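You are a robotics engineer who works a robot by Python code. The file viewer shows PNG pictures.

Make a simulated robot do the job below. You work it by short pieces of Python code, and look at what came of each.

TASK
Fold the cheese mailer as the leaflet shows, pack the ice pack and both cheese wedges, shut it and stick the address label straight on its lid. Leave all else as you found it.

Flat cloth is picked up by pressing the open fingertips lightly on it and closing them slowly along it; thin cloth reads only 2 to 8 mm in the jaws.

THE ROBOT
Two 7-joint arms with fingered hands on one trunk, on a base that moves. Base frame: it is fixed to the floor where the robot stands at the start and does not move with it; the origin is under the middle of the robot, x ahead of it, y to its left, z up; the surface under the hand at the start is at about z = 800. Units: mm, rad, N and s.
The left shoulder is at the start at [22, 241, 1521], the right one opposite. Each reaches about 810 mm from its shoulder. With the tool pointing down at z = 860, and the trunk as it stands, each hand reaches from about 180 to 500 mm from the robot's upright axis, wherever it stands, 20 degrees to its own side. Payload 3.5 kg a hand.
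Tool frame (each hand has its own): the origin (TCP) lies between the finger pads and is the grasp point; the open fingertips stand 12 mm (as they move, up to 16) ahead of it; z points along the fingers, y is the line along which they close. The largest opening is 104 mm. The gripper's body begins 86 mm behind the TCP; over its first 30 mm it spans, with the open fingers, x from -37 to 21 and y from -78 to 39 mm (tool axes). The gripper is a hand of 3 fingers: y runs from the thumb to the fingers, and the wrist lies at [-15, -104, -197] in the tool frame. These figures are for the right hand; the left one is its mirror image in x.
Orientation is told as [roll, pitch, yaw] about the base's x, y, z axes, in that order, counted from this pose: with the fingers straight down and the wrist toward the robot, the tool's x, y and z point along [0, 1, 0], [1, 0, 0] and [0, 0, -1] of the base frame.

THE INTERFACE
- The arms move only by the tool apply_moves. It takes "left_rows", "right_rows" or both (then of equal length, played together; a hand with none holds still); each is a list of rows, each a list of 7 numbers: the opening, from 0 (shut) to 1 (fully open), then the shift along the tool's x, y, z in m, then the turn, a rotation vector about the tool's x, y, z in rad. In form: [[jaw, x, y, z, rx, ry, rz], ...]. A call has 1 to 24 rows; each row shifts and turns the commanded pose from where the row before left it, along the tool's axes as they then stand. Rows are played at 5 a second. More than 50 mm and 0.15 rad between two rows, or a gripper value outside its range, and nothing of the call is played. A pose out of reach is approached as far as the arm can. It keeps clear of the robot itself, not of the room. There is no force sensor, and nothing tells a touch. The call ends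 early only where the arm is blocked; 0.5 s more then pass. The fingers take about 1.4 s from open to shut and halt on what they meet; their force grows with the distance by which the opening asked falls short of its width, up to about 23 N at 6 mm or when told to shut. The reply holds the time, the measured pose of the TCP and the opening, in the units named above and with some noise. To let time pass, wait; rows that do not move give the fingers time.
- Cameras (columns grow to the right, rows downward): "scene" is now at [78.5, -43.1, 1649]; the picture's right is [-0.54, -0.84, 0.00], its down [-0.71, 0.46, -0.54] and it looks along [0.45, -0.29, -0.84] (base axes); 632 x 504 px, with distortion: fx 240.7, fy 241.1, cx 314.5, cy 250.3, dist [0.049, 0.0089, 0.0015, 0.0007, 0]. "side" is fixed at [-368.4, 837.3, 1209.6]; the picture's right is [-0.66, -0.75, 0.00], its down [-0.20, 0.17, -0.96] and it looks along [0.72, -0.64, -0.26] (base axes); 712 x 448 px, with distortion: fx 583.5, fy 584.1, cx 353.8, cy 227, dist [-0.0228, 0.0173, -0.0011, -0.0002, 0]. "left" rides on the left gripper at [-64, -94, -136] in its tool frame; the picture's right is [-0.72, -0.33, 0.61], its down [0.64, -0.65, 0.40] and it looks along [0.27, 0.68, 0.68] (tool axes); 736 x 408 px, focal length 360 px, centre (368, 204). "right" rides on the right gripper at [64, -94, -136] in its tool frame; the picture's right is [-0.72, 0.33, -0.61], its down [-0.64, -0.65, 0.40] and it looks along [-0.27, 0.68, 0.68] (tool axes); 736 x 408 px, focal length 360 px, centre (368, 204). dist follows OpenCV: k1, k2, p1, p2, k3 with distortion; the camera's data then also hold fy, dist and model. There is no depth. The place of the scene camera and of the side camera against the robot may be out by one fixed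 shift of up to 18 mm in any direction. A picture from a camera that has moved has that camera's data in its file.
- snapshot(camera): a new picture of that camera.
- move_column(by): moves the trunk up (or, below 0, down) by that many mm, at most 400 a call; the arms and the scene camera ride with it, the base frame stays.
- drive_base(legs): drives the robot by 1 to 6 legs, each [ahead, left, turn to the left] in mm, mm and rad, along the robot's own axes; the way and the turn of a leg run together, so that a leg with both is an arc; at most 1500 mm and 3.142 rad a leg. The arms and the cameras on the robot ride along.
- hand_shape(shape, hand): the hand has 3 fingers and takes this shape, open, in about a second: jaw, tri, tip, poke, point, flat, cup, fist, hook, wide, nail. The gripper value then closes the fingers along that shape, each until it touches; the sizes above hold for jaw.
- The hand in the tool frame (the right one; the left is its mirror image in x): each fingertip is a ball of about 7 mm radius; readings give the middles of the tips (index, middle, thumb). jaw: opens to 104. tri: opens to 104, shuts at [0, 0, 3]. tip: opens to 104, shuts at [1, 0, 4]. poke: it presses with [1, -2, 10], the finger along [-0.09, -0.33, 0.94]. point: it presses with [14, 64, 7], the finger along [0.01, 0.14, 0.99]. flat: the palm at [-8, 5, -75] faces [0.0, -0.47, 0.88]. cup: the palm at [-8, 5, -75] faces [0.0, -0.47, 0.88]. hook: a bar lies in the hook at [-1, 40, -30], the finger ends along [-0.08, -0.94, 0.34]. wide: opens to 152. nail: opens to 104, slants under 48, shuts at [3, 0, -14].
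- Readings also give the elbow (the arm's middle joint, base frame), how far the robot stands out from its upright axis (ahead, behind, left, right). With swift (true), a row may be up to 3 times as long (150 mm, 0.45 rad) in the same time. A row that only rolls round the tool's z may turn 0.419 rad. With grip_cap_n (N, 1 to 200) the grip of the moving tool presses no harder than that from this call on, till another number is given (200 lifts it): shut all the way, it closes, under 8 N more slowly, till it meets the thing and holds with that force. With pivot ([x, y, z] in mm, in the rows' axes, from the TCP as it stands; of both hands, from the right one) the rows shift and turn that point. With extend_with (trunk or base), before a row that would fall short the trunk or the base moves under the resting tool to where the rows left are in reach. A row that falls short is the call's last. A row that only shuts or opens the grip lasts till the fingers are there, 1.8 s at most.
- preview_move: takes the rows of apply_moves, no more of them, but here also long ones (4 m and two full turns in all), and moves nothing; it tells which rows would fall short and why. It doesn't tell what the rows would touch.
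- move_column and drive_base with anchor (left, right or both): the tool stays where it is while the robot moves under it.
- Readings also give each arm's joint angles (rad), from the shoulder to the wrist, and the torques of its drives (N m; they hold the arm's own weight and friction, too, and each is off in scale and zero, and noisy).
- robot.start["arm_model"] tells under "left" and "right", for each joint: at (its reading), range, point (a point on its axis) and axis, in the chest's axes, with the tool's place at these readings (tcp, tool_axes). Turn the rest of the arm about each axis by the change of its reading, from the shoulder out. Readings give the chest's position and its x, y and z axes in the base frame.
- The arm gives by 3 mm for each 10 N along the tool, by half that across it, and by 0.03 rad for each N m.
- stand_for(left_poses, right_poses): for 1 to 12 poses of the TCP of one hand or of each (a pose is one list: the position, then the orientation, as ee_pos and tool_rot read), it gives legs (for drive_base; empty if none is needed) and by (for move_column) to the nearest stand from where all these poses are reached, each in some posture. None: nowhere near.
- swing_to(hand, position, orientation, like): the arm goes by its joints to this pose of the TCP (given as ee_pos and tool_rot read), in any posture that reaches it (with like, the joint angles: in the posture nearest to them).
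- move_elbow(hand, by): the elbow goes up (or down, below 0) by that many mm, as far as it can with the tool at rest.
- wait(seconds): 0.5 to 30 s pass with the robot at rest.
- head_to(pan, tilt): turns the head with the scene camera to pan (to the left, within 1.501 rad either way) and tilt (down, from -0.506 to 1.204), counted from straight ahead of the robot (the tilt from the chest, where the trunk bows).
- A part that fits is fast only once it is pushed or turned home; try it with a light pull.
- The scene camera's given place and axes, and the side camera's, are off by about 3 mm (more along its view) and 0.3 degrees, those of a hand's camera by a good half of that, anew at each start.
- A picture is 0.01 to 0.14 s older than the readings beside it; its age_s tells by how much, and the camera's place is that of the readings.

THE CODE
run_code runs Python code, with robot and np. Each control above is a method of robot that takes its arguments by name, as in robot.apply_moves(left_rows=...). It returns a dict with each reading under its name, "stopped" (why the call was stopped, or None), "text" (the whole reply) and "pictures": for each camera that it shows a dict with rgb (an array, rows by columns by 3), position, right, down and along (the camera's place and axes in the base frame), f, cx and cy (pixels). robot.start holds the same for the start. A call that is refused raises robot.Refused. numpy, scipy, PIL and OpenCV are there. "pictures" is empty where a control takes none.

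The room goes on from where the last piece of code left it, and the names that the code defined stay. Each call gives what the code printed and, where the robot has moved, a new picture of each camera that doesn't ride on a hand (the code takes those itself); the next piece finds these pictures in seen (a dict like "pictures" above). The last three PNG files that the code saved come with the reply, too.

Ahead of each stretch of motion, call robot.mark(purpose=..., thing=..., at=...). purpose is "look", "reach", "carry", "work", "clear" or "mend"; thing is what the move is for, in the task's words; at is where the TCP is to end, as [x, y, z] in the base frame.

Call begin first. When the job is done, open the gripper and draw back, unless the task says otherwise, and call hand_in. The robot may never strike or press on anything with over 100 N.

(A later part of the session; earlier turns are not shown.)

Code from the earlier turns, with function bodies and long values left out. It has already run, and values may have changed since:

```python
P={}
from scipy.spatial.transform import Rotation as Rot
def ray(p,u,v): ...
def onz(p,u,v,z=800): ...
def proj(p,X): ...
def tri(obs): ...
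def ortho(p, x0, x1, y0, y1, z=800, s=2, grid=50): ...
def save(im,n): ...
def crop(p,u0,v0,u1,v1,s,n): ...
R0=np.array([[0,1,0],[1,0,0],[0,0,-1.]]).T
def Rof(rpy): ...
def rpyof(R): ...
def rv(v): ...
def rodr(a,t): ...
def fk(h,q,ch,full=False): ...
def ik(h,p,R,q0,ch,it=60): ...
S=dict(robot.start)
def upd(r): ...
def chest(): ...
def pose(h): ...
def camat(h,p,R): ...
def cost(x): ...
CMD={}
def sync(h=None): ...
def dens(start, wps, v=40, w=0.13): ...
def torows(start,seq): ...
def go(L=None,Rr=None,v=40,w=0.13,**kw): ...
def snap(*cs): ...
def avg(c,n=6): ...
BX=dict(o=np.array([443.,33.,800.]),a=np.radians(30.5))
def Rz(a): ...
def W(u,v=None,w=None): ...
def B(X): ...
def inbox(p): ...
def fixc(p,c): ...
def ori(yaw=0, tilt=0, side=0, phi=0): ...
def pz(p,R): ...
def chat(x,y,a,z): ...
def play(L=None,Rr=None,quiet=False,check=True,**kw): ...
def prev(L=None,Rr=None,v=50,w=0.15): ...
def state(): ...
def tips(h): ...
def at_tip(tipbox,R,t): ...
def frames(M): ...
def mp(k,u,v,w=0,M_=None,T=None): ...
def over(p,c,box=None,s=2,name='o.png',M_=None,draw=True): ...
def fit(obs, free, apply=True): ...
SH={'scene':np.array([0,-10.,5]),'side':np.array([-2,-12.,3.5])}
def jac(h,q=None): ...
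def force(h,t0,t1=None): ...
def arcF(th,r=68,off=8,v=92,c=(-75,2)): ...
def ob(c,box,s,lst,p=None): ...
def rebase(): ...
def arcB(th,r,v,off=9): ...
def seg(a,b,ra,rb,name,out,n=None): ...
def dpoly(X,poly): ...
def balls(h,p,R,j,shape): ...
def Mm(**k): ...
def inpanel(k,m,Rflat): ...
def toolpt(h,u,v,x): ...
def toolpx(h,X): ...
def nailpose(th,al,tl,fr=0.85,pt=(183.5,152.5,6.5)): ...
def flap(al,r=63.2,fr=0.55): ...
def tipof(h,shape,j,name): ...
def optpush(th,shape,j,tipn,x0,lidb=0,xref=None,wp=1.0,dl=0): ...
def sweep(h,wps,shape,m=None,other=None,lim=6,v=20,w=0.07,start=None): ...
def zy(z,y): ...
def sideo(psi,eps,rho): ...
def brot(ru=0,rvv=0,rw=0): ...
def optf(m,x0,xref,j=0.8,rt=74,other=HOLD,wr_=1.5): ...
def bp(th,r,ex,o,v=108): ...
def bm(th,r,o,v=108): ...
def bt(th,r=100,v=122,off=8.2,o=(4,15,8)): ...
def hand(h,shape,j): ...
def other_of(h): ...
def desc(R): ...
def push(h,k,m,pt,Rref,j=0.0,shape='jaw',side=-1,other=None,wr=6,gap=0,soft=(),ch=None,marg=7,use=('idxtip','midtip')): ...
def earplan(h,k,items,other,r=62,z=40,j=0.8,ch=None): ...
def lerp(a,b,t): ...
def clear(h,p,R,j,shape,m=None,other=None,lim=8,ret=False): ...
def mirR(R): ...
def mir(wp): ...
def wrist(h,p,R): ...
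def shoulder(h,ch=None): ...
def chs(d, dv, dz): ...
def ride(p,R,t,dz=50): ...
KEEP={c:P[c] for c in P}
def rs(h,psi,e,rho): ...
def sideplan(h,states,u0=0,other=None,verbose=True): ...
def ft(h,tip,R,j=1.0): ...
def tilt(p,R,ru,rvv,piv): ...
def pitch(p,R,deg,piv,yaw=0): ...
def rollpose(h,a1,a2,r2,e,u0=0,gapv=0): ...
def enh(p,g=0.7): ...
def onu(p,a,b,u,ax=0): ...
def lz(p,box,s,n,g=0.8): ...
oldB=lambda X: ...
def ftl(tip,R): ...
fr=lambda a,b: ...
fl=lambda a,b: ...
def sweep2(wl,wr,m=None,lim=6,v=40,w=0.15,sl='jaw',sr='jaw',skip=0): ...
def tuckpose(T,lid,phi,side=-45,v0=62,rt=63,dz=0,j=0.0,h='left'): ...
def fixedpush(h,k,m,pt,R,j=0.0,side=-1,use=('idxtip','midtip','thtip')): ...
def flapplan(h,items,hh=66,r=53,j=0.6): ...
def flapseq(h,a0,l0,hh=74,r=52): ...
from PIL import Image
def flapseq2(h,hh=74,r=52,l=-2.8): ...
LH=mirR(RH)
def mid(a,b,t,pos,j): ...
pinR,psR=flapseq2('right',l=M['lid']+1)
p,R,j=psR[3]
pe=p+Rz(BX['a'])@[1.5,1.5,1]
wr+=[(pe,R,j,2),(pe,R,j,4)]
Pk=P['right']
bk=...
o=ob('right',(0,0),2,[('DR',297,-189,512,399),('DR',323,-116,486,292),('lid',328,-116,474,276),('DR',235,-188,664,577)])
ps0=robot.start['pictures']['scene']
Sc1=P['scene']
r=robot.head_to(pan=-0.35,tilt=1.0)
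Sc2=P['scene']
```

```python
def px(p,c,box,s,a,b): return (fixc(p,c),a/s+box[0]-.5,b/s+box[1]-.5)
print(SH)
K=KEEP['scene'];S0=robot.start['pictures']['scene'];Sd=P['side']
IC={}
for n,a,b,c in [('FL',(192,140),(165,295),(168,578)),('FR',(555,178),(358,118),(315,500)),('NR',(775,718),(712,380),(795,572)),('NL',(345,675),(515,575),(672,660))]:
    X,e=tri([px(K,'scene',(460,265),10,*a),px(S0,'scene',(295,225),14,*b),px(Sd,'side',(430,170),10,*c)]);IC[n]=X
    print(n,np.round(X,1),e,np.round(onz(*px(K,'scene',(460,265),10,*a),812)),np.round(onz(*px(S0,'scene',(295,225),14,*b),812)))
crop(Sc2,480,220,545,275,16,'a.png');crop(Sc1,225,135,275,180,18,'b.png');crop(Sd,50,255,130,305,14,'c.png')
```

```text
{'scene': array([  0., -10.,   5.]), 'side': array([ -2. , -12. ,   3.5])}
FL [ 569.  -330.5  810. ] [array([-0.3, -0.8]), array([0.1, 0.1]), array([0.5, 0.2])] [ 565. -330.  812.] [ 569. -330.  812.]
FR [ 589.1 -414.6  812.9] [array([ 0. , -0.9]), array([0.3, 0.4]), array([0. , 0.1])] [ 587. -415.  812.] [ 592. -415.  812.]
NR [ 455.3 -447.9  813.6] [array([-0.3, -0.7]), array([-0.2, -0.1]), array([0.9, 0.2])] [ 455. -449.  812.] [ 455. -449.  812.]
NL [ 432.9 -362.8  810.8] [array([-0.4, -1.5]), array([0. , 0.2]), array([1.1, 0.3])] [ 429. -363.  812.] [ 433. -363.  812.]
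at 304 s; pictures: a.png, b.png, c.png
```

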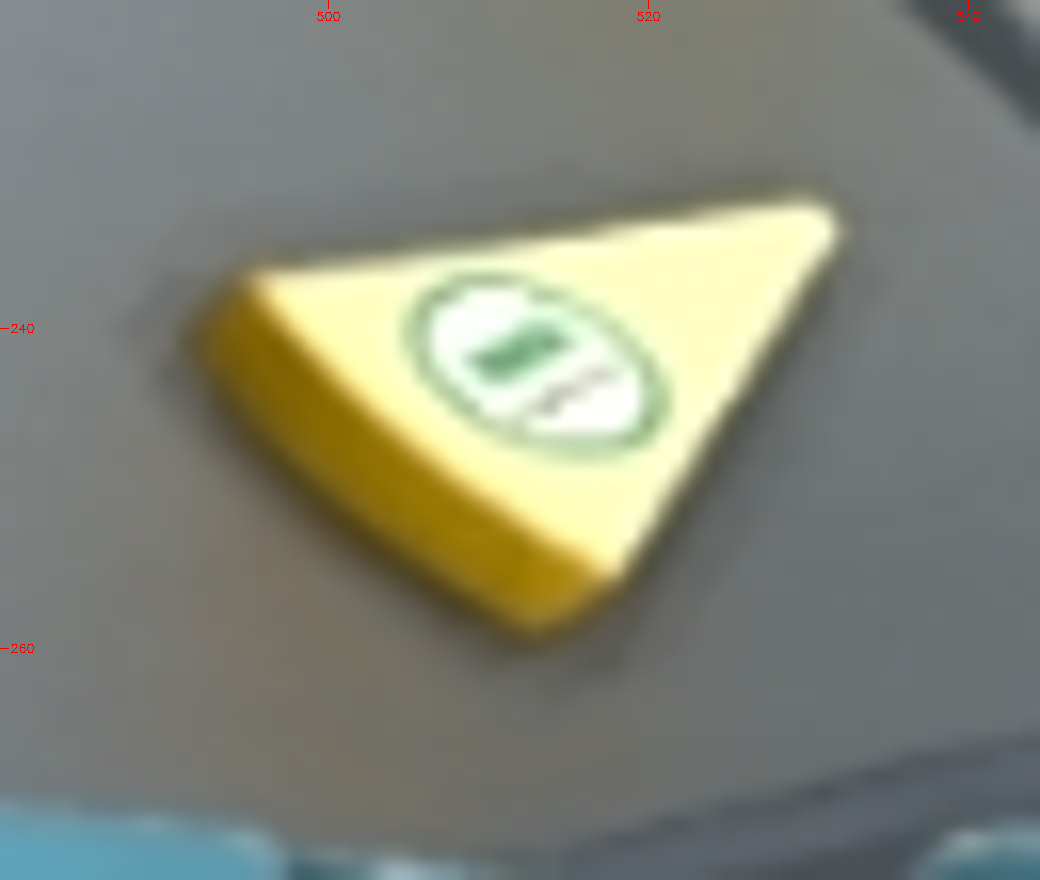

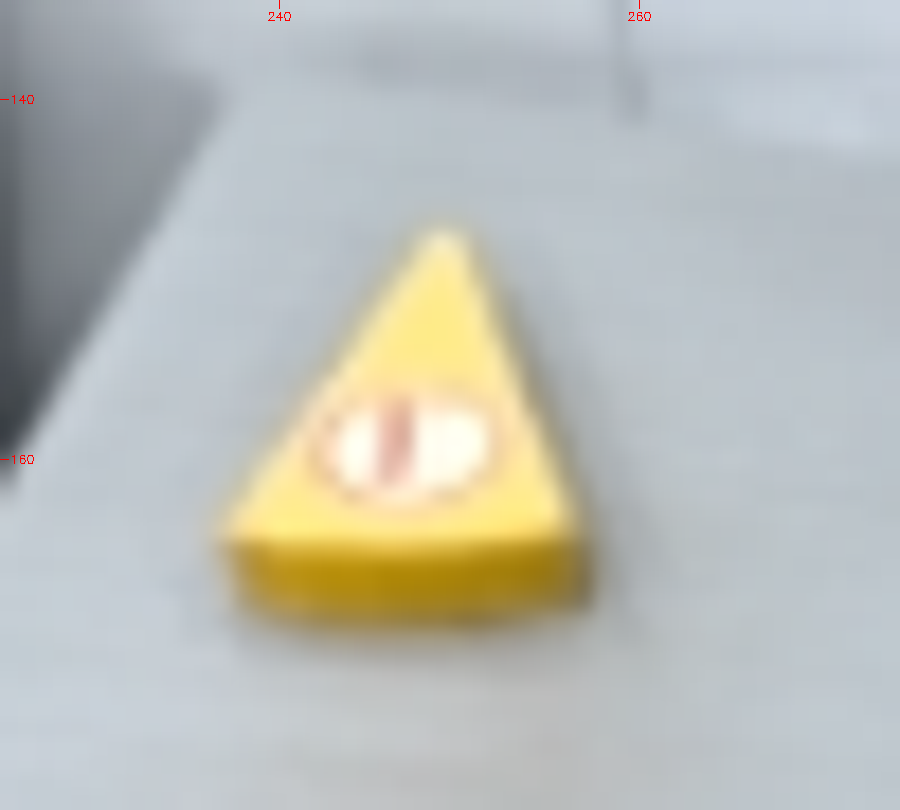

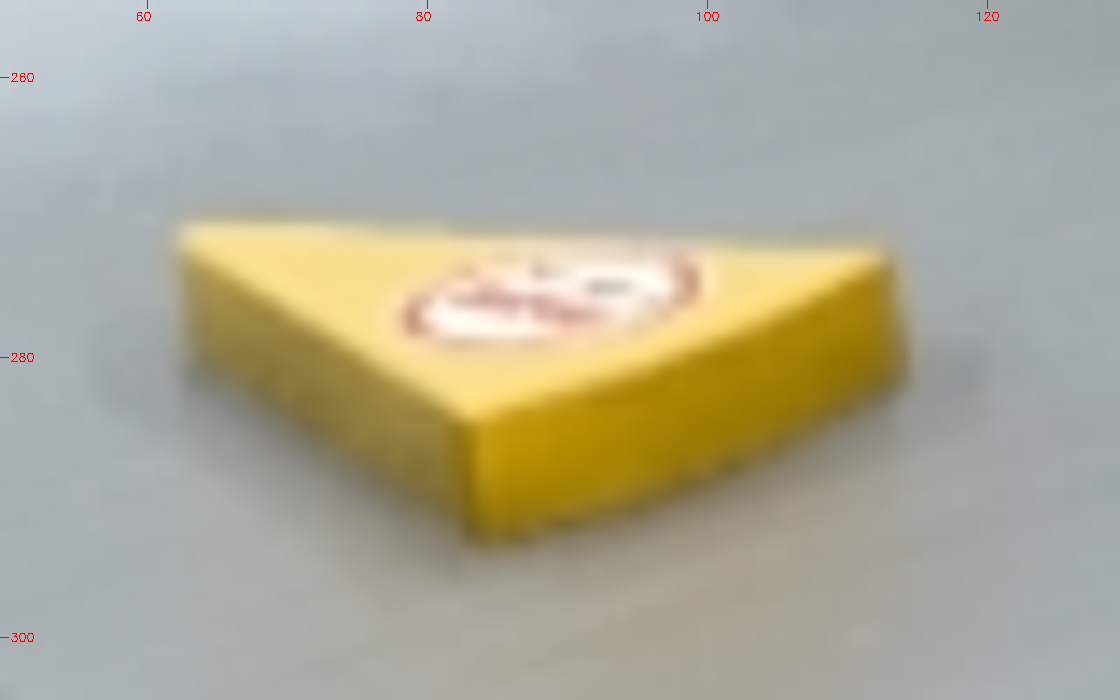

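```python
WL={};WR={}
for n,a,c in [('tip',(443,228),(178,232)),('L',(222,538),(472,422)),('R',(585,540),(890,255))]:
    X,e=tri([px(Sc1,'scene',(225,135),18,*a),px(Sd,'side',(50,255),14,*c)]);WL[n]=X;print(n,np.round(X,1),e)
X,e=tri([px(Sc1,'scene',(225,135),18,240,610),px(Sd,'side',(50,255),14,480,548)]);print('Lbot',X,e)
X,e=tri([px(Sc1,'scene',(225,135),18,592,608),px(Sd,'side',(50,255),14,908,378)]);print('Rbot',X,e)
for z in (818,822):
    for n,a in [('tip',(828,208)),('far',(248,275)),('near',(620,578))]:
        WR[n]=onz(*px(Sc2,'scene',(480,220),16,*a),z);print(z,n,np.round(WR[n],1))
print(onz(*px(Sc2,'scene',(480,220),16,188,345),800),onz(*px(Sc2,'scene',(480,220),16,538,640),800))
print(np.linalg.norm(WL['tip']-WL['L']),np.linalg.norm(WL['tip']-WL['R']),np.linalg.norm(WL['R']-WL['L']))
print(np.linalg.norm(WR['tip']-WR['far']),np.linalg.norm(WR['tip']-WR['near']),np.linalg.norm(WR['far']-WR['near']))
print({k:np.round(B(v)) for k,v in IC.items()},{k:np.round(B(v)) for k,v in WL.items()},{k:np.round(B(v)) for k,v in WR.items()})
print(S.keys()); print(S.get('base_pose'),S.get('stands_out'))
save(ortho(fixc(Sc2,'scene'),200,1000,-900,700,800,0.9,100),'a.png')
```

```text
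tip [851.  532.3 818.5] [array([0.1, 0.4]), array([-0.4, -0.5])]
L [742.6 525.  818.1] [array([0.1, 0.2]), array([-0.2, -0.3])]
R [773.1 457.2 816.7] [array([-0.1, -0.2]), array([0.2, 0.2])]
Lbot [742.26533539 526.18806299 800.18368776] [array([0.1, 0.2]), array([-0.2, -0.3])]
Rbot [771.06752997 457.99204314 799.56560673] [array([0. , 0.1]), array([-0.1, -0.2])]
818 tip [ 523.9 -733.8  818. ]
818 far [ 518.3 -626.8  818. ]
818 near [ 450.  -656.1  818. ]
822 tip [ 521.3 -729.3  822. ]
822 far [ 515.7 -623.   822. ]
822 near [ 447.9 -652.1  822. ]
[ 515.23650146 -625.67690369  800.        ] [ 448.25125736 -653.77805352  800.        ]
108.57643859116799 108.18621940380065 74.35399758270998
106.39271291591879 106.53555429169843 73.81213136504722
{'FL': array([   3., -422.,   10.]), 'FR': array([  -4., -508.,   13.]), 'NR': array([-142., -498.,   14.]), 'NL': array([-137., -410.,   11.])} {'tip': array([539., 311.,  18.]), 'L': array([433., 337.,  18.]), 'R': array([441., 264.,  17.])} {'tip': array([-166., -786.,   22.]), 'far': array([-139., -683.,   22.]), 'near': array([-212., -690.,   22.])}
dict_keys(['stopped', 'text', 'time', 'left_ee_pos', 'left_tool_rot', 'left_finger_gap', 'left_shape', 'left_fingertips', 'left_joint angles', 'left_joint torques', 'left_elbow', 'right_ee_pos', 'right_tool_rot', 'right_finger_gap', 'right_shape', 'right_fingertips', 'right_joint angles', 'right_joint torques', 'right_elbow', 'trunk travel left (down, up)', 'robot x, y, heading', 'stands out', 'chest position', 'chest axes', 'head pan, tilt', 'pictures', 'arm_model', "right joints allow a turn about the tool's z of", 'left hand out of reach, approached as far as the arm can', "left joints allow a turn about the tool's z of", 'taken'])
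None None
at 304 s; pictures: a.png
```

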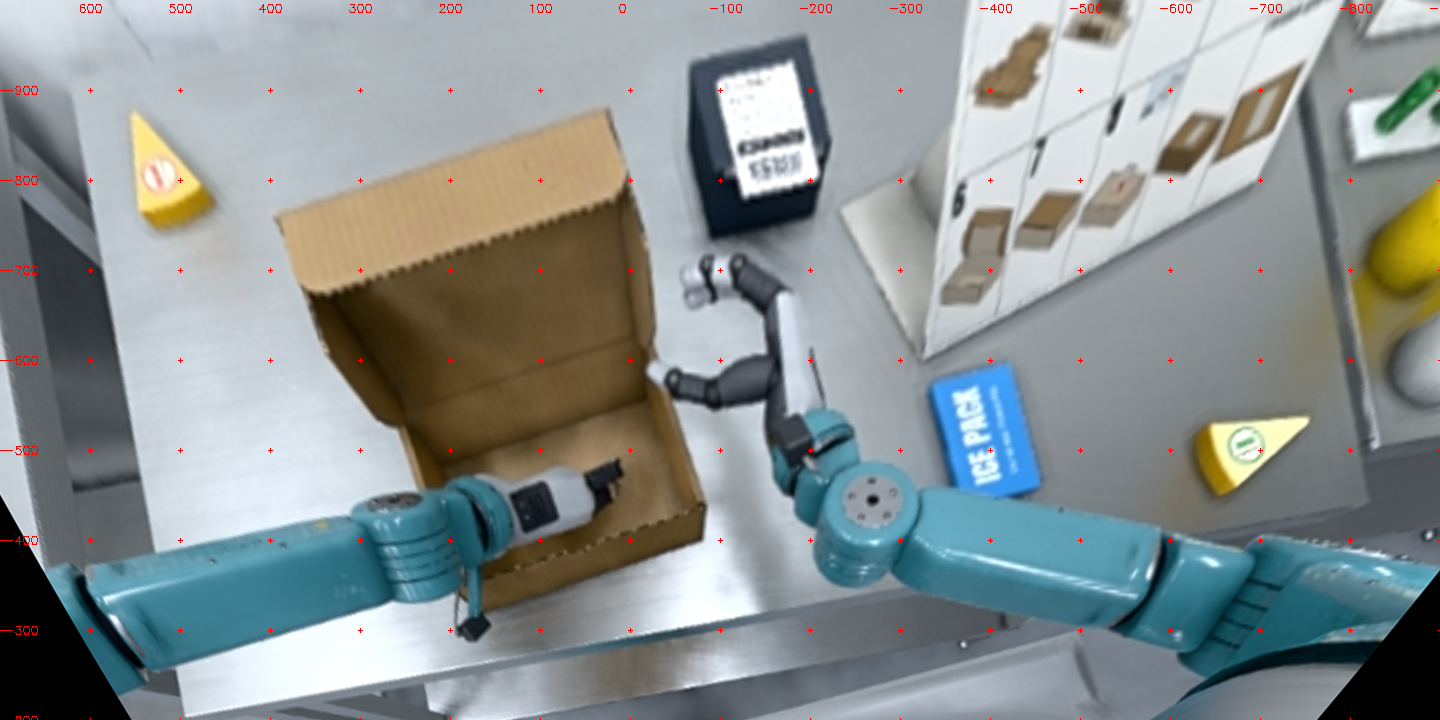

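```python
def rpy(R): return Rot.from_matrix(R@R0.T).as_euler('xyz').tolist()
print(rpy(pose('right')[1]),S['right_tool_rot'])
a0=np.degrees(BX['a'])
def wori(yaw,tilt=0,side=0): return ori(yaw-a0,tilt,side)
def pl(p,R): return list(map(float,p))+rpy(R)
iceC=np.mean([IC[k] for k in IC],0);iceC[2]=808
WR={n:onz(*px(Sc2,'scene',(480,220),16,*a),820) for n,a in [('tip',(828,208)),('far',(248,275)),('near',(620,578))]}
def wedge(t,a,b):
    m=(a+b)/2;d=(m-t)[:2];d/=np.linalg.norm(d);c=t[:2]+d*70;return np.array([*c,810.]),np.degrees(np.arctan2(-d[1],-d[0]))
wrC,wrA=wedge(WR['tip'],WR['far'],WR['near']);wlC,wlA=wedge(WL['tip'],WL['L'],WL['R']);print(iceC,wrC,wrA,wlC,wlA)
def sf(**k):
    r=robot.stand_for(**k);return r['text'].replace('\n',' | ')[:300]
print('ice +90',sf(right_poses=[pl(iceC,wori(103.5))]))
print('ice -90',sf(right_poses=[pl(iceC,wori(-76.5))]))
print('wr',sf(right_poses=[pl(wrC,wori(wrA+90))]))
for side in (0,20,35,50,65):
    print('wl thumb left',side,sf(left_poses=[pl(wlC,wori(wlA-90,0,side))]))
for side in (0,20,35,50,65):
    print('wl thumb right',side,sf(left_poses=[pl(wlC,wori(wlA+90,0,-side))]))
print(wori(wlA-90,0,35)[:,2],wori(wlA+90,0,-35)[:,2])
```

```text
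[1.327, -0.038999999999999924, -0.398] [1.327, -0.039, -0.398]
[ 511.59568753 -388.93301338  808.        ] [ 494.93208378 -667.24868164  810.        ] -66.69090296542751 [786.96482765 504.00380552 810.        ] 23.869187729659757
ice +90 legs: [] | by: -200.0
ice -90 legs: [] | by: 0.0
wr legs: [[0.0, -75.0, 0.0]] | by: -200.0
wl thumb left 0 legs: [[75.0, 375.0, 0.0], [0.0, 0.0, -1.047]] | by: -300.0
wl thumb left 20 legs: [[75.0, 375.0, 0.0], [0.0, 0.0, -1.047]] | by: -300.0
wl thumb left 35 legs: [[75.0, 300.0, 0.0], [0.0, 0.0, -1.047]] | by: -200.0
wl thumb left 50 legs: [[75.0, 300.0, 0.0], [0.0, 0.0, -0.524]] | by: -200.0
wl thumb left 65 legs: [[0.0, 225.0, 0.0], [0.0, 0.0, -0.524]] | by: -300.0
wl thumb right 0 legs: [[75.0, 375.0, 0.0], [0.0, 0.0, -1.047]] | by: -300.0
wl thumb right 20 legs: [[75.0, 375.0, 0.0], [0.0, 0.0, -1.047]] | by: -300.0
wl thumb right 35 legs: [[75.0, 300.0, 0.0], [0.0, 0.0, -1.047]] | by: -200.0
wl thumb right 50 legs: [[0.0, 0.0, -0.524]] | by: -300.0
wl thumb right 65 legs: [[0.0, 0.0, -0.524]] | by: -300.0
[ 0.52451942  0.23209763 -0.81915204] [ 0.52451942  0.23209763 -0.81915204]
at 304 s; pictures: scene, side
```

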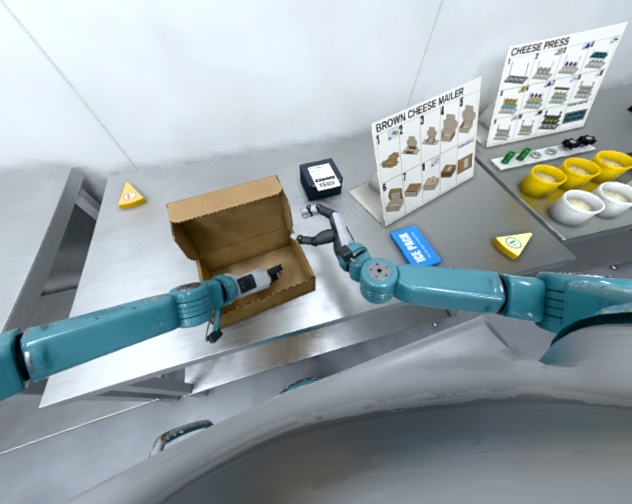

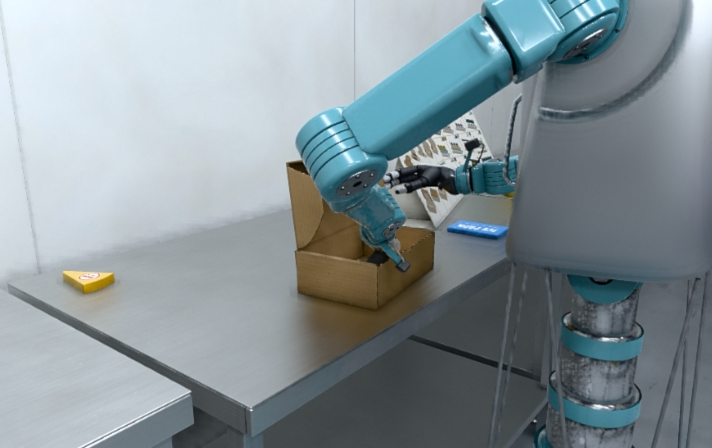

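```python
dirs=(IC['FL']-IC['NL']+IC['FR']-IC['NR'])[:2];iceA=np.degrees(np.arctan2(dirs[1],dirs[0]));print(iceA,B(iceC))
Ri=wori(iceA-90)
pi_=iceC+[1,4,0]
top=(pi_+[0,0,75],Ri,1.0)
r0=CMD['right']
wr=[mid(r0,top,0.12,(0,-170,176),0.65),mid(r0,top,0.55,(-45,-320,160),0.85),mid(r0,top,0.9,(-68,-430,112),1.0),top]
l0=CMD['left']
lw=(W(-20,290,190),mirR(ori(20,10,10)),0.7)
wl=[(W(5,11,22),LH,1.0,1),(W(-14,22,108),LH,0.9),mid((None,LH,1) if 0 else (l0[0],LH,1.),lw,0.35,(-45,110,160),0.8),lw]
def chk(h,ws,ch=None,lim=14,m=None):
    q=S[h+'_joint angles']
    for i,w_ in enumerate(dens(CMD[h],ws,40,0.145)):
        q,e1,e2=ik(h,w_[0],w_[1],q,ch or chest())
        if any(np.allclose(w_[0],x[0]) for x in ws) or e1>2: print(h,i,np.round(B(w_[0])),np.round(q,2),round(e1),round(e2,2),clear(h,w_[0],w_[1],w_[2],'jaw',m,None,lim=lim))
    return q
chk('right',wr+[(pi_,Ri,1.0),top,(W(-90,-230,150),ori(-40),1.0),(W(-50,-40,130),ori(0),1.0),(W(0,0,100),ori(0),1.0),(W(0,0,11),ori(0),1.0)]);chk('left',wl)
print(sweep2(wl,wr,lim=12,skip=1,w=0.145))
prev(wl,wr,40,0.145)
```

```text
13.669442371427184 [ -69.92108222 -459.67685074    8.        ]
right 1 [   0. -170.  176.] [ 0.3   0.93 -1.02  2.22  2.56  0.98 -0.34] 0 0.0 {}
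right 3 [ -18. -230.  170.] [ 0.47  1.1  -1.22  2.32  2.73  1.21 -0.28] 6 0.07 {}
right 4 [ -27. -260.  166.] [-0.22  0.8  -0.4   2.36  2.73  1.2  -0.81] 35 0.18 {}
right 5 [ -36. -290.  163.] [-0.02 -0.37  0.2   2.4   2.73  1.42 -2.2 ] 10 0.15 {}
right 6 [ -45. -320.  160.] [ 0.07 -0.37  0.33  2.39  2.73  1.53 -2.31] 11 0.1 {}
right 10 [ -68. -430.  112.] [ 0.27 -0.15  0.45  2.02  2.47  1.65 -2.27] 0 0.0 {}
right 12 [ -68. -456.   83.] [ 0.33 -0.1   0.45  1.8   2.36  1.64 -2.19] 0 0.0 {}
right 14 [ -68. -456.    8.] [ 0.28 -0.1   0.47  1.59  2.38  1.44 -2.03] 0 0.0 {'th-ice': -9, 'idx-ice': -6, 'mid-ice': -6, 'thtip-ice': -4, 'idxtip-ice': -3, 'midtip-table': -2, 'thtip-table': -2, 'idxtip-table': -2, 'midtip-ice': -2, 'idx-table': 6, 'mid-table': 6, 'th-table': 8}
right 16 [ -68. -456.   83.] [ 0.33 -0.1   0.45  1.8   2.36  1.64 -2.19] 0 0.0 {}
right 23 [ -90. -230.  150.] [-0.04 -0.27 -0.14  2.39  2.47  1.69 -2.75] 0 0.0 {}
right 28 [-50. -40. 130.] [ 0.02 -0.3  -0.5   2.09  2.64  1.54 -2.93] 0 0.0 {}
right 30 [  0.   0. 100.] [ 0.16 -0.36 -0.47  1.78  2.63  1.39 -2.83] 0 0.0 {}
right 33 [ 0.  0. 11.] [ 0.13 -0.3  -0.45  1.54  2.63  1.12 -2.71] 0 0.0 {'midtip-base': -4, 'idxtip-base': -4, 'thtip-base': -2, 'midtip-table': 0, 'idxtip-table': 0, 'thtip-table': 2, 'idx-base': 5, 'mid-base': 5, 'th-F': 5, 'th-base': 7, 'idx-table': 9, 'mid-table': 9, 'mid-B': 10, 'idx-B': 10, 'th-table': 11}
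left 0 [ 5. 11. 22.] [ 1.07  0.51 -1.83  1.67  0.14 -0.45  0.26] 0 0.0 {'thtip-base': 7, 'idxtip-base': 7, 'thtip-table': 11, 'idxtip-table': 11}
left 3 [-14.  22. 108.] [ 1.26  0.63 -1.85  2.    0.29 -0.62  0.25] 0 0.0 {}
left 7 [-45. 110. 160.] [ 1.17  1.01 -1.68  2.33  0.3  -0.73  0.56] 0 0.0 {}
left 14 [-20. 290. 190.] [ 1.19  1.53 -1.57  2.24  0.8  -0.46  0.84] 0 0.0 {}
(15, {})
15 right hand would fall short: row 5, 6, 7, 8, 9, 10, 11, 12, 13 (row 5: joint 5 at its end (1 is at the shoulder); short by 31.0 mm and 0.14 rad; another posture of the arm reaches the last pose; with extend_with the robot looks for a place from which the rows are in reach)
left fingertips at the last pose, as now bent (base frame): [[380.0, 331.0, 1000.0], [384.0, 347.0, 997.0], [259.0, 342.0, 984.0]]
right fingertips at the last pose, as now bent (base frame): [[529.0, -418.0, 879.0], [511.0, -421.0, 878.0], [505.0, -349.0, 879.0]]
at 304 s; pictures: scene, side
```

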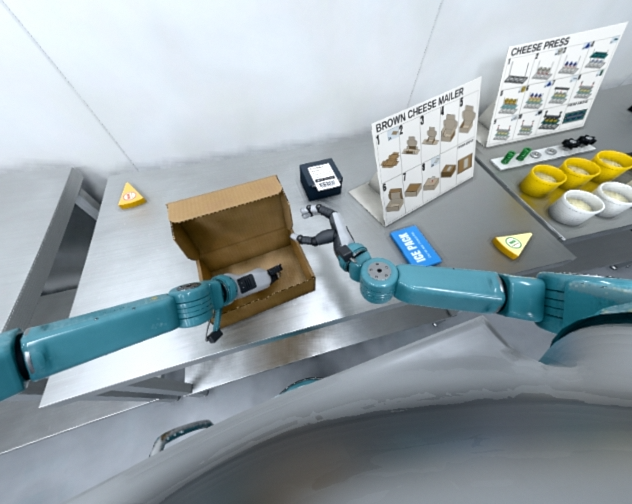

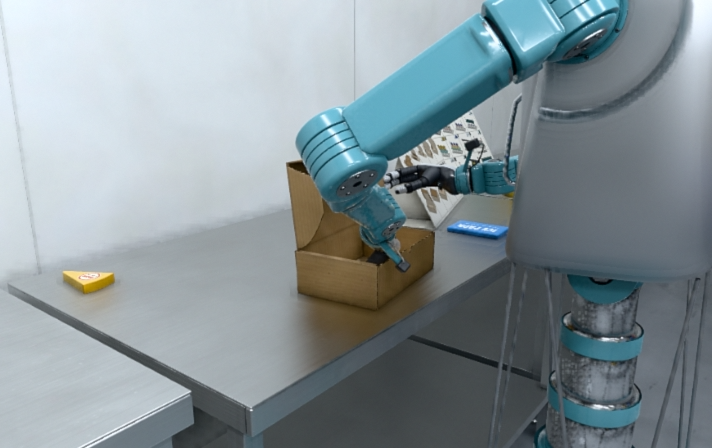

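```python
def jpath(h,q0,q1,n,j0,j1,ch=None):
    out=[]
    for t in np.linspace(0,1,n+1)[1:]:
        p,R=fk(h,np.array(q0)+(np.array(q1)-q0)*t,ch or chest());out.append((p,R,j0+(j1-j0)*t))
    return out
q0=np.array(S['right_joint angles'])
for nm,Rg,seed in [('thumb left',wori(iceA-90),[0.3,0.3,0,1.8,0.3,-1.1,1.6]),('thumb right',wori(iceA+90,0,-8),[0.3,0.5,0,1.4,0.5,-0.9,-1.0])]:
    qt,e1,e2=ik('right',pi_+[0,0,75],Rg,seed,chest());qg,e3,_=ik('right',pi_,Rg,qt,chest());print(nm,np.round(qt,2),round(e1),np.round(qg,2),round(e3),np.linalg.norm(wrist('right',pi_,Rg)-shoulder('right')) if 0 else '')
    jp=jpath('right',q0,qt,10,0.55,1.0)
    for p,R,j in jp: print('  ',np.round(B(p)),np.round(Rz(-BX['a'])@R[:,2],2),np.round(Rz(-BX['a'])@R[:,1],2),clear('right',p,R,j,'jaw',lim=15))
```

```text
thumb left [ 0.62  1.04 -0.92  1.8   0.55 -1.8   2.22] 0 [ 0.56  0.93 -0.98  1.59  0.45 -1.64  2.24] 0 
   [  9. -99. 195.] [ 0.47  0.87 -0.12] [ 0.88 -0.47  0.03] {'midtip-DR': -5, 'idx-DR': -4, 'idxtip-DR': -3, 'mid-DR': -2}
   [-12. -72. 202.] [ 0.25  0.96 -0.09] [ 0.97 -0.26 -0.01] {'mid-DR': -6, 'idx-DR': -4}
   [-36. -59. 187.] [ 0.04  0.99 -0.14] [ 0.99 -0.06 -0.11] {'mid-DR': 14}
   [-58. -64. 157.] [-0.12  0.96 -0.24] [ 0.96  0.06 -0.27] {}
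   [-73. -90. 118.] [-0.23  0.9  -0.37] [ 0.89  0.04 -0.45] {'mid-R1': 0, 'mid-R2': 0, 'mid-R': 4, 'mid-FR': 10}
   [ -78. -136.   78.] [-0.28  0.81 -0.52] [ 0.79 -0.12 -0.61] {'idxtip-R': 0, 'idxtip-FR': 3, 'idxtip-R2': 6, 'idx-R': 7, 'idx-FR': 10, 'midtip-R': 10, 'midtip-FR': 13, 'idx-R2': 13}
   [ -76. -202.   49.] [-0.26  0.69 -0.67] [ 0.65 -0.39 -0.65] {'midtip-table': 2, 'mid-table': 5, 'idxtip-table': 8, 'idx-table': 10}
   [ -70. -283.   36.] [-0.2   0.52 -0.83] [ 0.47 -0.69 -0.55] {'midtip-table': -5, 'idxtip-table': -3, 'mid-table': 0, 'idx-table': 2}
   [ -66. -371.   47.] [-0.1   0.3  -0.95] [ 0.22 -0.92 -0.31] {'idxtip-ice': -19, 'midtip-ice': -19, 'idx-ice': -13, 'mid-ice': -12}
   [ -68. -456.   83.] [ 0. -0. -1.] [-0.08 -1.    0.  ] {}
thumb right [ 0.28  0.9  -0.03  1.27  1.54 -1.57 -1.81] 0 [ 0.34  0.79 -0.11  1.02  1.47 -1.48 -2.01] 0 
   [  34. -135.  170.] [ 0.56  0.75 -0.34] [ 0.83 -0.5   0.26] {}
   [  45. -144.  165.] [ 0.49  0.73 -0.47] [ 0.85 -0.29  0.44] {}
   [  52. -162.  153.] [ 0.44  0.67 -0.6 ] [ 0.83 -0.05  0.56] {}
   [  54. -190.  138.] [ 0.4   0.57 -0.72] [0.78 0.2  0.6 ] {}
   [  51. -226.  121.] [ 0.37  0.45 -0.82] [0.7  0.44 0.56] {}
   [  42. -270.  104.] [ 0.34  0.31 -0.89] [0.61 0.65 0.46] {}
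   [  26. -317.   91.] [ 0.3   0.19 -0.93] [0.5  0.8  0.33] {}
   [   2. -367.   83.] [ 0.25  0.09 -0.96] [0.37 0.91 0.19] {}
   [ -29. -414.   80.] [ 0.2   0.02 -0.98] [0.23 0.97 0.07] {}
   [ -68. -456.   83.] [ 0.14 -0.01 -0.99] [ 0.08  1.   -0.  ] {}
at 304 s; pictures: none, as the robot has not moved
```

```python
Ri=wori(iceA+90,0,-6)
pi_=iceC+[1,4,2.5]
qt,e1,e2=ik('right',pi_+[0,0,70],Ri,[0.3,0.5,0,1.4,0.5,-0.9,-1.0],chest())
jp=jpath('right',q0,qt,10,0.55,1.0)
top=(pi_+[0,0,70],Ri,1.0)
# same turning as the joint path, on a straighter and higher line
pts=[(12,-160,172),(0,-215,168),(-18,-280,155),(-40,-350,130),(-58,-415,102)]
wr=[(W(*pt),jp[i][1],j) for pt,i,j in zip(pts,[0,2,4,6,8],[0.62,0.75,0.85,0.95,1.0])]+[top]
Rlw=mirR(ori(72,0,-36))
lw=(np.array([165,440,990.]),Rlw,0.75)
wl=[(W(5,11,22),LH,1.0,1),(W(-14,22,108),LH,0.9),(W(-45,70,150),LH,0.8),mid((l0[0],LH,1.),lw,0.4,(-95,230,180),0.75),lw]
chk('right',wr+[(pi_,Ri,1.0)]);chk('left',wl)
print(sweep2(wl,wr,lim=12,skip=1,w=0.145))
prev(wl,wr+[(pi_,Ri,1.0)],40,0.145)
```

```text
right 2 [  12. -160.  172.] [ 0.31  0.96 -1.03  2.01  2.08  0.62 -0.13] 0 0.0 {}
right 7 [  -0. -215.  168.] [ 0.38  1.19 -1.02  1.95  1.51  0.35  0.08] 0 0.0 {}
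right 11 [ -18. -280.  155.] [ 0.78  1.38 -1.39  1.87  0.56  0.29  0.7 ] 0 0.0 {}
right 15 [ -40. -350.  130.] [ 1.22  1.44 -1.76  1.74 -0.36  0.46  1.26] 0 0.0 {}
right 18 [ -58. -415.  102.] [ 1.32  1.36 -1.82  1.5  -0.7   0.81  1.27] 0 0.0 {}
right 20 [ -68. -456.   80.] [ 1.29  1.26 -1.82  1.24 -0.7   1.04  1.1 ] 0 0.0 {}
right 22 [ -68. -456.   10.] [ 1.11  1.1  -1.81  0.99 -0.55  1.01  0.9 ] 0 0.0 {'idx-ice': -8, 'mid-ice': -8, 'th-ice': -7, 'midtip-ice': -6, 'thtip-ice': -5, 'idxtip-ice': -5, 'idxtip-table': -1, 'midtip-table': 1, 'thtip-table': 1, 'idx-table': 7, 'mid-table': 9, 'th-table': 10}
left 0 [ 5. 11. 22.] [ 1.07  0.51 -1.83  1.67  0.14 -0.45  0.26] 0 0.0 {'thtip-base': 7, 'idxtip-base': 7, 'thtip-table': 11, 'idxtip-table': 11}
left 3 [-14.  22. 108.] [ 1.26  0.63 -1.85  2.    0.29 -0.62  0.25] 0 0.0 {}
left 5 [-45.  70. 150.] [ 1.35  0.84 -1.88  2.26  0.32 -0.66  0.23] 0 0.0 {}
left 9 [-85. 198. 174.] [ 1.4   1.37 -1.97  2.46  0.4  -0.46 -0.  ] 7 0.03 {}
left 10 [-95. 230. 180.] [ 1.39  1.53 -1.96  2.46  0.6  -0.36 -0.24] 10 0.04 {}
left 11 [-103.  264.  182.] [ 1.3   1.66 -1.88  2.46  0.76 -0.29 -0.44] 8 0.04 {}
left 12 [-111.  299.  183.] [ 1.18  1.78 -1.78  2.46  0.89 -0.22 -0.6 ] 5 0.02 {}
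left 16 [-142.  436.  190.] [ 0.34  2.11 -1.34  2.27  1.01  0.41 -0.67] 0 0.0 {}
(21, {})
23 left hand would fall short: row 11 (row 11: joint 4 at its end (1 is at the shoulder); short by 23.0 mm and 0.017 rad; another posture of the arm reaches the last pose; with extend_with the robot looks for a place from which the rows are in reach)
left fingertips at the last pose, as now bent (base frame): [[193.0, 393.0, 986.0], [207.0, 399.0, 996.0], [123.0, 492.0, 995.0]]
right fingertips at the last pose, as now bent (base frame): [[498.0, -351.0, 806.0], [516.0, -347.0, 807.0], [522.0, -419.0, 807.0]]
at 304 s; pictures: scene, side
```

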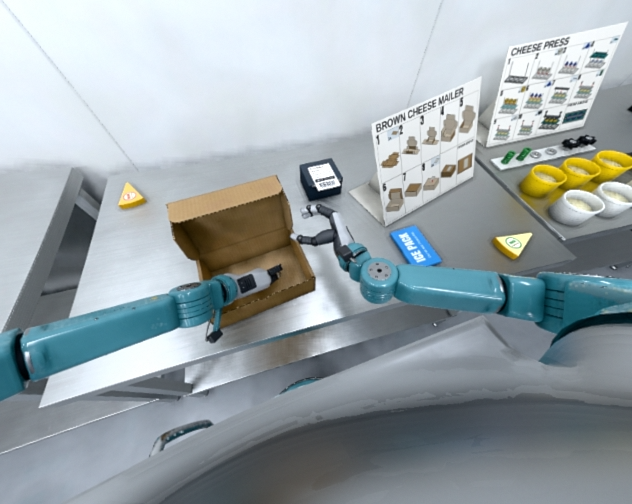

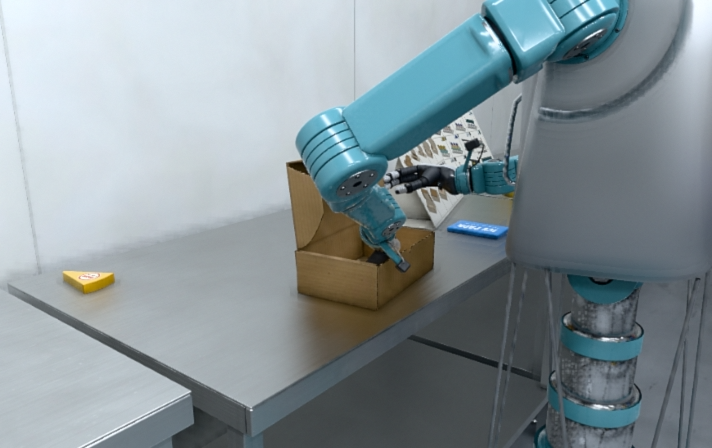

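```python
lw=(W(-105,450,150),Rlw,0.75)
wl=[(W(5,11,22),LH,1.0,1),(W(-14,22,108),LH,0.9),(W(-38,70,140),LH,0.8),mid((l0[0],LH,1.),lw,0.4,(-48,240,150),0.75),lw]
chk('left',wl)
print(sweep2(wl,wr,lim=12,skip=1,w=0.145))
Rp=ori(0,0,-6)
carry=[(pi_+[0,0,40],Ri,0.0),(W(-80,-370,120),ori(62,0,-6),0.0),(W(-85,-230,128),ori(22,0,-6),0.0),(W(-70,-90,128),Rp,0.0),(W(-20,-10,118),Rp,0),(W(2,0,85),Rp,0),(W(2,0,12),Rp,0)]
prev(wl,wr,40,0.145)
prev(None,wr+[(pi_,Ri,1.0)]+carry,90,0.3)
```

```text
left 0 [ 5. 11. 22.] [ 1.07  0.51 -1.83  1.67  0.14 -0.45  0.26] 0 0.0 {'thtip-base': 7, 'idxtip-base': 7, 'thtip-table': 11, 'idxtip-table': 11}
left 3 [-14.  22. 108.] [ 1.26  0.63 -1.85  2.    0.29 -0.62  0.25] 0 0.0 {}
left 5 [-38.  70. 140.] [ 1.33  0.83 -1.88  2.21  0.31 -0.63  0.22] 0 0.0 {}
left 10 [-48. 240. 150.] [ 1.49  1.4  -2.08  2.31  0.44 -0.33 -0.06] 0 0.0 {}
left 16 [-105.  450.  150.] [ 1.62  2.   -2.15  2.09  2.2  -0.35 -2.04] 0 0.0 {}
(21, {})
21 every row is in reach
left fingertips at the last pose, as now bent (base frame): [[224.0, 418.0, 946.0], [238.0, 424.0, 955.0], [153.0, 517.0, 955.0]]
right fingertips at the last pose, as now bent (base frame): [[498.0, -351.0, 876.0], [516.0, -347.0, 877.0], [522.0, -419.0, 877.0]]
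24 right hand would fall short: row 19, 20, 21, 22, 23, 24 (row 19: joint 5, 7 at its end (1 is at the shoulder); short by 58.0 mm and 0.175 rad; the last pose is in reach with the trunk moved by -50.0 mm; with extend_with the robot looks for a place from which the rows are in reach)
right fingertips at the last pose, as now bent (base frame): [[470.0, 89.0, 808.0], [475.0, 72.0, 809.0], [404.0, 60.0, 808.0]]
at 304 s; pictures: scene, side
```

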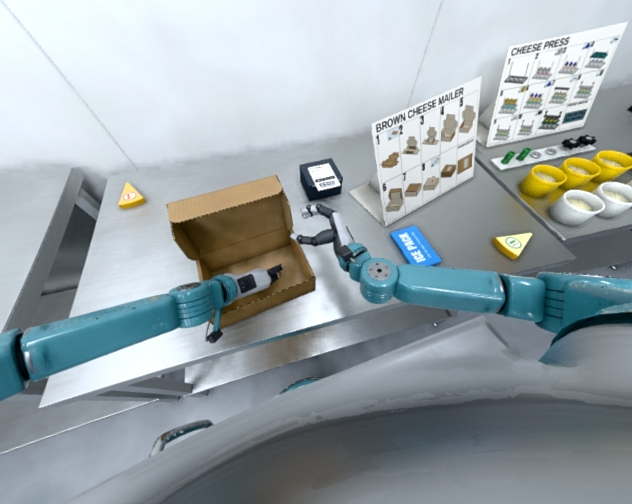

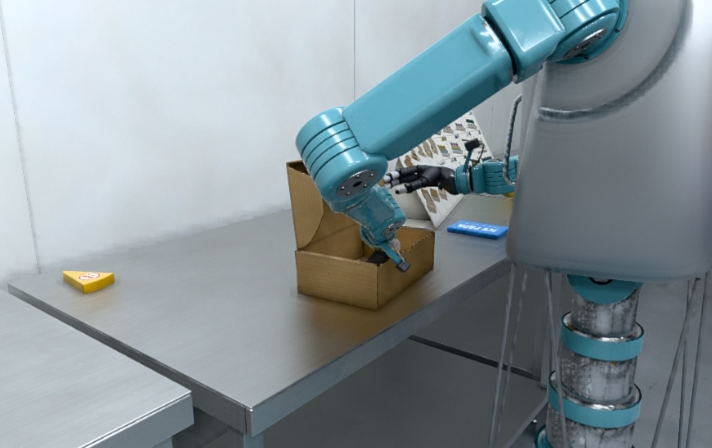

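```python
def prv(L=None,Rr=None,v=60,w=0.2):
    a={}
    sq={h:dens(CMD[h],x,v,w) for h,x in(('left',L),('right',Rr)) if x}
    n=max(len(s) for s in sq.values())
    if n>24:
        sq={h:dens(CMD[h],[y[:3] for y in x],1e4,10) for h,x in(('left',L),('right',Rr)) if x};n=max(len(s) for s in sq.values())
    for h,s in sq.items(): a[h+'_rows']=torows(CMD[h],s+[s[-1]]*(n-len(s)))
    print(n,robot.preview_move(**a)['text'].split('\nleft fing')[0].split('\nright fing')[0])
va=(W(22,-250,168),rs('right',-8,20,0),0.75)
wr=[(W(16,-165,171),rs('right',-30,15,-1),0.62),va,mid(va,top,0.45,(-15,-345,140),0.9),mid(va,top,0.85,(-56,-425,102),1.0),top]
chk('right',wr+[(pi_,Ri,1.0)]+carry)
prv(None,wr+[(pi_,Ri,1.0)]+carry)
def asif(wps,stand):
    b=S['robot x, y, heading'];Q=Rz(b[2]-stand[2])
    return [(np.array([b[0],b[1],0])+Q@(w_[0]-[stand[0],stand[1],0]),Q@w_[1])+tuple(w_[2:]) for w_ in wps]
ST=(-36,328,np.radians(-48))
Rwl=wori(wlA-90,0,40);gw=(wlC+[0,0,2],Rwl,0.7)
lchain=[(gw[0]-Rwl[:,2]*60+[0,0,15],Rwl,0.7),gw,(gw[0]+[-20,-10,60],Rwl,0.4),(W(20,290,150),mirR(ori(90,0,-40)),0.4),(W(-60,150,150),mirR(ori(90,0,-40)),0.4),(W(-30,42,110),mirR(ori(90,0,-40)),0.4),(W(8,42,26),mirR(ori(90,0,-40)),0.4)]
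chk('left',wl+asif(lchain,ST),lim=-100)
prv(wl+asif(lchain,ST))
```

```text
right 1 [  16. -165.  171.] [ 0.31  0.98 -0.97  1.99  2.21  0.46  0.04] 0 0.0 {}
right 4 [  22. -250.  168.] [ 0.1   0.81 -0.22  1.63  2.03 -0.63  0.01] 0 0.0 {}
right 11 [ -15. -345.  140.] [ 0.39  0.86 -0.22  1.2   2.01 -1.32 -0.86] 0 0.0 {}
right 17 [ -56. -425.  102.] [ 0.42  0.97 -0.28  1.19  1.8  -1.5  -1.55] 0 0.0 {}
right 20 [ -68. -456.   80.] [ 0.36  1.02 -0.29  1.24  1.72 -1.45 -1.81] 0 0.0 {}
right 22 [ -68. -456.   10.] [ 0.41  0.88 -0.35  0.99  1.64 -1.4  -1.99] 0 0.0 {'idx-ice': -8, 'mid-ice': -8, 'th-ice': -7, 'midtip-ice': -6, 'thtip-ice': -5, 'idxtip-ice': -5, 'idxtip-table': -1, 'midtip-table': 1, 'thtip-table': 1, 'idx-table': 7, 'mid-table': 9, 'th-table': 10}
right 23 [ -68. -456.   50.] [ 0.37  0.96 -0.32  1.14  1.68 -1.43 -1.88] 0 0.0 {'idxtip-ice': 1, 'midtip-ice': 3, 'thtip-ice': 3, 'idx-ice': 8, 'mid-ice': 10, 'th-ice': 10}
right 26 [ -80. -370.  120.] [-0.06  1.2  -0.11  1.86  1.62 -0.97 -1.03] 0 0.0 {}
right 31 [ -85. -230.  128.] [ 0.05  0.8  -0.37  2.37  0.45 -1.31  0.33] 0 0.0 {}
right 35 [-70. -90. 128.] [ 0.27  0.21 -0.79  2.21 -0.22 -1.78  0.66] 0 0.0 {}
right 38 [-20. -10. 118.] [ 0.42 -0.02 -0.86  1.86 -0.28 -1.71  0.71] 0 0.0 {}
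right 40 [ 2. -0. 85.] [ 0.44 -0.04 -0.86  1.68 -0.28 -1.57  0.75] 0 0.0 {}
right 42 [ 2. -0. 12.] [ 0.4  -0.03 -0.89  1.48 -0.32 -1.35  0.84] 0 0.0 {'idxtip-base': -3, 'midtip-base': -1, 'thtip-base': -1, 'idxtip-table': 1, 'midtip-table': 3, 'thtip-table': 3, 'idx-base': 4, 'mid-base': 5, 'th-base': 6, 'idx-table': 8, 'mid-table': 9, 'th-table': 10}
13 right hand would fall short: row 13 (row 13: the arm would meet the other arm; short by 51.0 mm and 0.0 rad; the last pose is in reach with the trunk moved by -50.0 mm; with extend_with the robot looks for a place from which the rows are in reach)
left 0 [ 5. 11. 22.] [ 1.07  0.51 -1.83  1.67  0.14 -0.45  0.26] 0 0.0 {}
left 3 [-14.  22. 108.] [ 1.26  0.63 -1.85  2.    0.29 -0.62  0.25] 0 0.0 {}
left 5 [-38.  70. 140.] [ 1.33  0.83 -1.88  2.21  0.31 -0.63  0.22] 0 0.0 {}
left 10 [-48. 240. 150.] [ 1.49  1.4  -2.08  2.31  0.44 -0.33 -0.06] 0 0.0 {}
left 16 [-105.  450.  150.] [ 1.62  2.   -2.15  2.09  2.2  -0.35 -2.04] 0 0.0 {}
left 23 [  2. 684.  73.] [ 1.6   1.39 -2.53  1.28  2.18  0.29 -1.09] 0 0.0 {}
left 25 [ 15. 720.  12.] [ 1.12  1.07 -2.47  0.71  1.68  0.44 -0.2 ] 0 0.0 {}
left 27 [  8. 699.  72.] [ 1.49  1.36 -2.43  1.17  1.96  0.26 -0.86] 0 0.0 {}
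left 36 [-142.  384.  136.] [ 1.03  1.51 -2.12  2.48  2.62  1.28 -2.01] 24 0.04 {}
left 37 [-159.  349.  143.] [ 0.57  1.33 -1.78  2.48  2.47  1.51 -2.06] 39 0.11 {}
left 38 [-175.  314.  150.] [ 0.23  1.1  -1.51  2.48  2.33  1.72 -2.28] 44 0.17 {}
left 39 [-158.  287.  150.] [ 0.18  0.92 -1.3   2.48  2.44  1.78 -2.5 ] 38 0.15 {}
left 40 [-140.  260.  150.] [ 0.21  0.79 -1.19  2.48  2.54  1.82 -2.65] 29 0.11 {}
left 41 [-122.  233.  150.] [ 0.25  0.7  -1.14  2.48  2.62  1.85 -2.73] 18 0.07 {}
left 42 [-104.  206.  150.] [ 0.3   0.63 -1.11  2.48  2.68  1.86 -2.78] 5 0.02 {}
left 43 [-87. 179. 150.] [ 0.35  0.54 -1.11  2.42  2.7   1.88 -2.81] 0 0.0 {}
left 46 [ 23. 157. 110.] [ 0.45  0.39 -0.95  1.98  2.81  1.58 -2.87] 0 0.0 {}
left 49 [ 41. 191.  26.] [ 0.39  0.45 -0.96  1.73  2.77  1.28 -2.73] 0 0.0 {}
12 left hand would fall short: row 9, 10, 11 (row 9: joint 4 at its end (1 is at the shoulder); short by 107.0 mm and 0.017 rad; another posture of the arm reaches the last pose; with extend_with the robot looks for a place from which the rows are in reach)
at 304 s; pictures: scene, side
```

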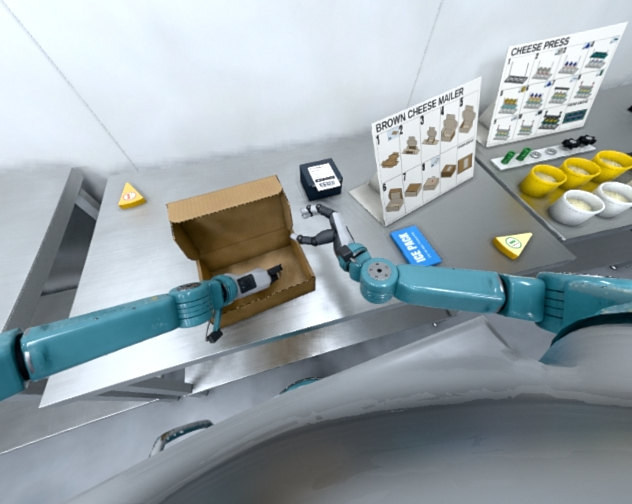

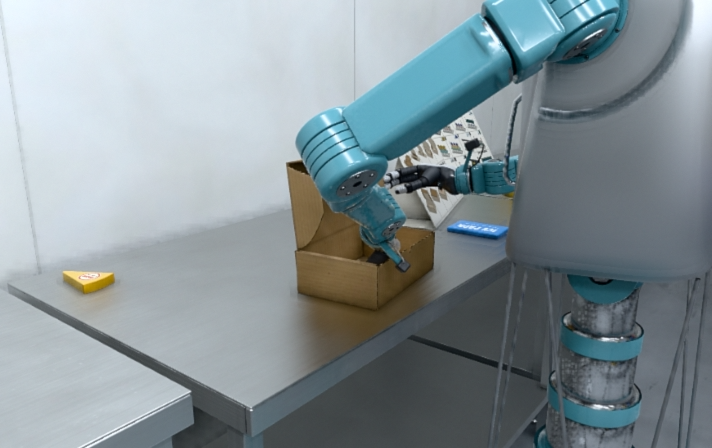

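```python
b=S['robot x, y, heading']
def rob(a,l,z): return np.array([b[0],b[1],0])+Rz(b[2])@[a,l,z]
Rlw=mirR(ori(40,0,-20));lw=(rob(335,480,935),Rlw,0.7);print(B(lw[0]))
wl=[(W(5,11,22),LH,1.0,1),(W(-14,22,108),LH,0.9),(W(-38,70,140),LH,0.8),mid((l0[0],LH,1.),lw,0.4,(-42,240,145),0.75),lw]
Rpl=mirR(ori(90,0,-40))
lchain=[(gw[0]-Rwl[:,2]*60+[0,0,15],Rwl,0.7),gw,(gw[0]+[-20,-10,60],Rwl,0.4)]
back=[lw,mid((l0[0],Rpl,1.),lw,0.4,(-42,240,145),0.4),(W(-45,90,140),Rpl,0.4),(W(-25,42,105),Rpl,0.4),(W(8,42,26),Rpl,0.4)]
chk('left',wl+asif(lchain,ST)+back,lim=-100)
prv(wl+asif(lchain,ST)+back)
print(sweep2(wl,wr,lim=12,skip=1,w=0.145));prv(wl,wr,40,0.145)
```

```text
[-82.18957035 475.73404447 135.        ]
left 0 [ 5. 11. 22.] [ 1.07  0.51 -1.83  1.67  0.14 -0.45  0.26] 0 0.0 {}
left 3 [-14.  22. 108.] [ 1.26  0.63 -1.85  2.    0.29 -0.62  0.25] 0 0.0 {}
left 5 [-38.  70. 140.] [ 1.33  0.83 -1.88  2.21  0.31 -0.63  0.22] 0 0.0 {}
left 10 [-42. 240. 145.] [ 1.35  1.35 -1.91  2.32  0.37 -0.49  0.24] 0 0.0 {}
left 16 [-82. 476. 135.] [ 1.17  1.82 -1.77  2.07  1.05 -0.22 -0.2 ] 0 0.0 {}
left 22 [  2. 684.  73.] [ 1.53  1.4  -2.43  1.28 -0.95 -0.27  2.  ] 0 0.0 {}
left 24 [ 15. 720.  12.] [ 1.09  1.08 -2.39  0.71 -1.52 -0.42  2.95] 0 0.0 {}
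left 26 [  8. 699.  72.] [ 1.41  1.37 -2.32  1.17 -1.17 -0.24  2.24] 0 0.0 {}
left 33 [-82. 476. 135.] [ 0.72  1.82 -1.41  2.07  0.68 -0.13  0.24] 0 0.0 {}
left 39 [-42. 240. 145.] [ 1.01  1.36 -1.59  2.35  0.24 -0.58  0.25] 0 0.0 {}
left 43 [-45.  90. 140.] [ 1.04  0.91 -1.65  2.3   0.17 -0.77  0.07] 0 0.0 {}
left 45 [-25.  42. 105.] [ 1.    0.71 -1.65  2.1   0.13 -0.77  0.09] 0 0.0 {}
left 48 [ 8. 42. 26.] [ 0.89  0.61 -1.64  1.76  0.01 -0.53  0.11] 0 0.0 {}
13 every row is in reach
(21, {})
21 every row is in reach
at 304 s; pictures: scene, side
```

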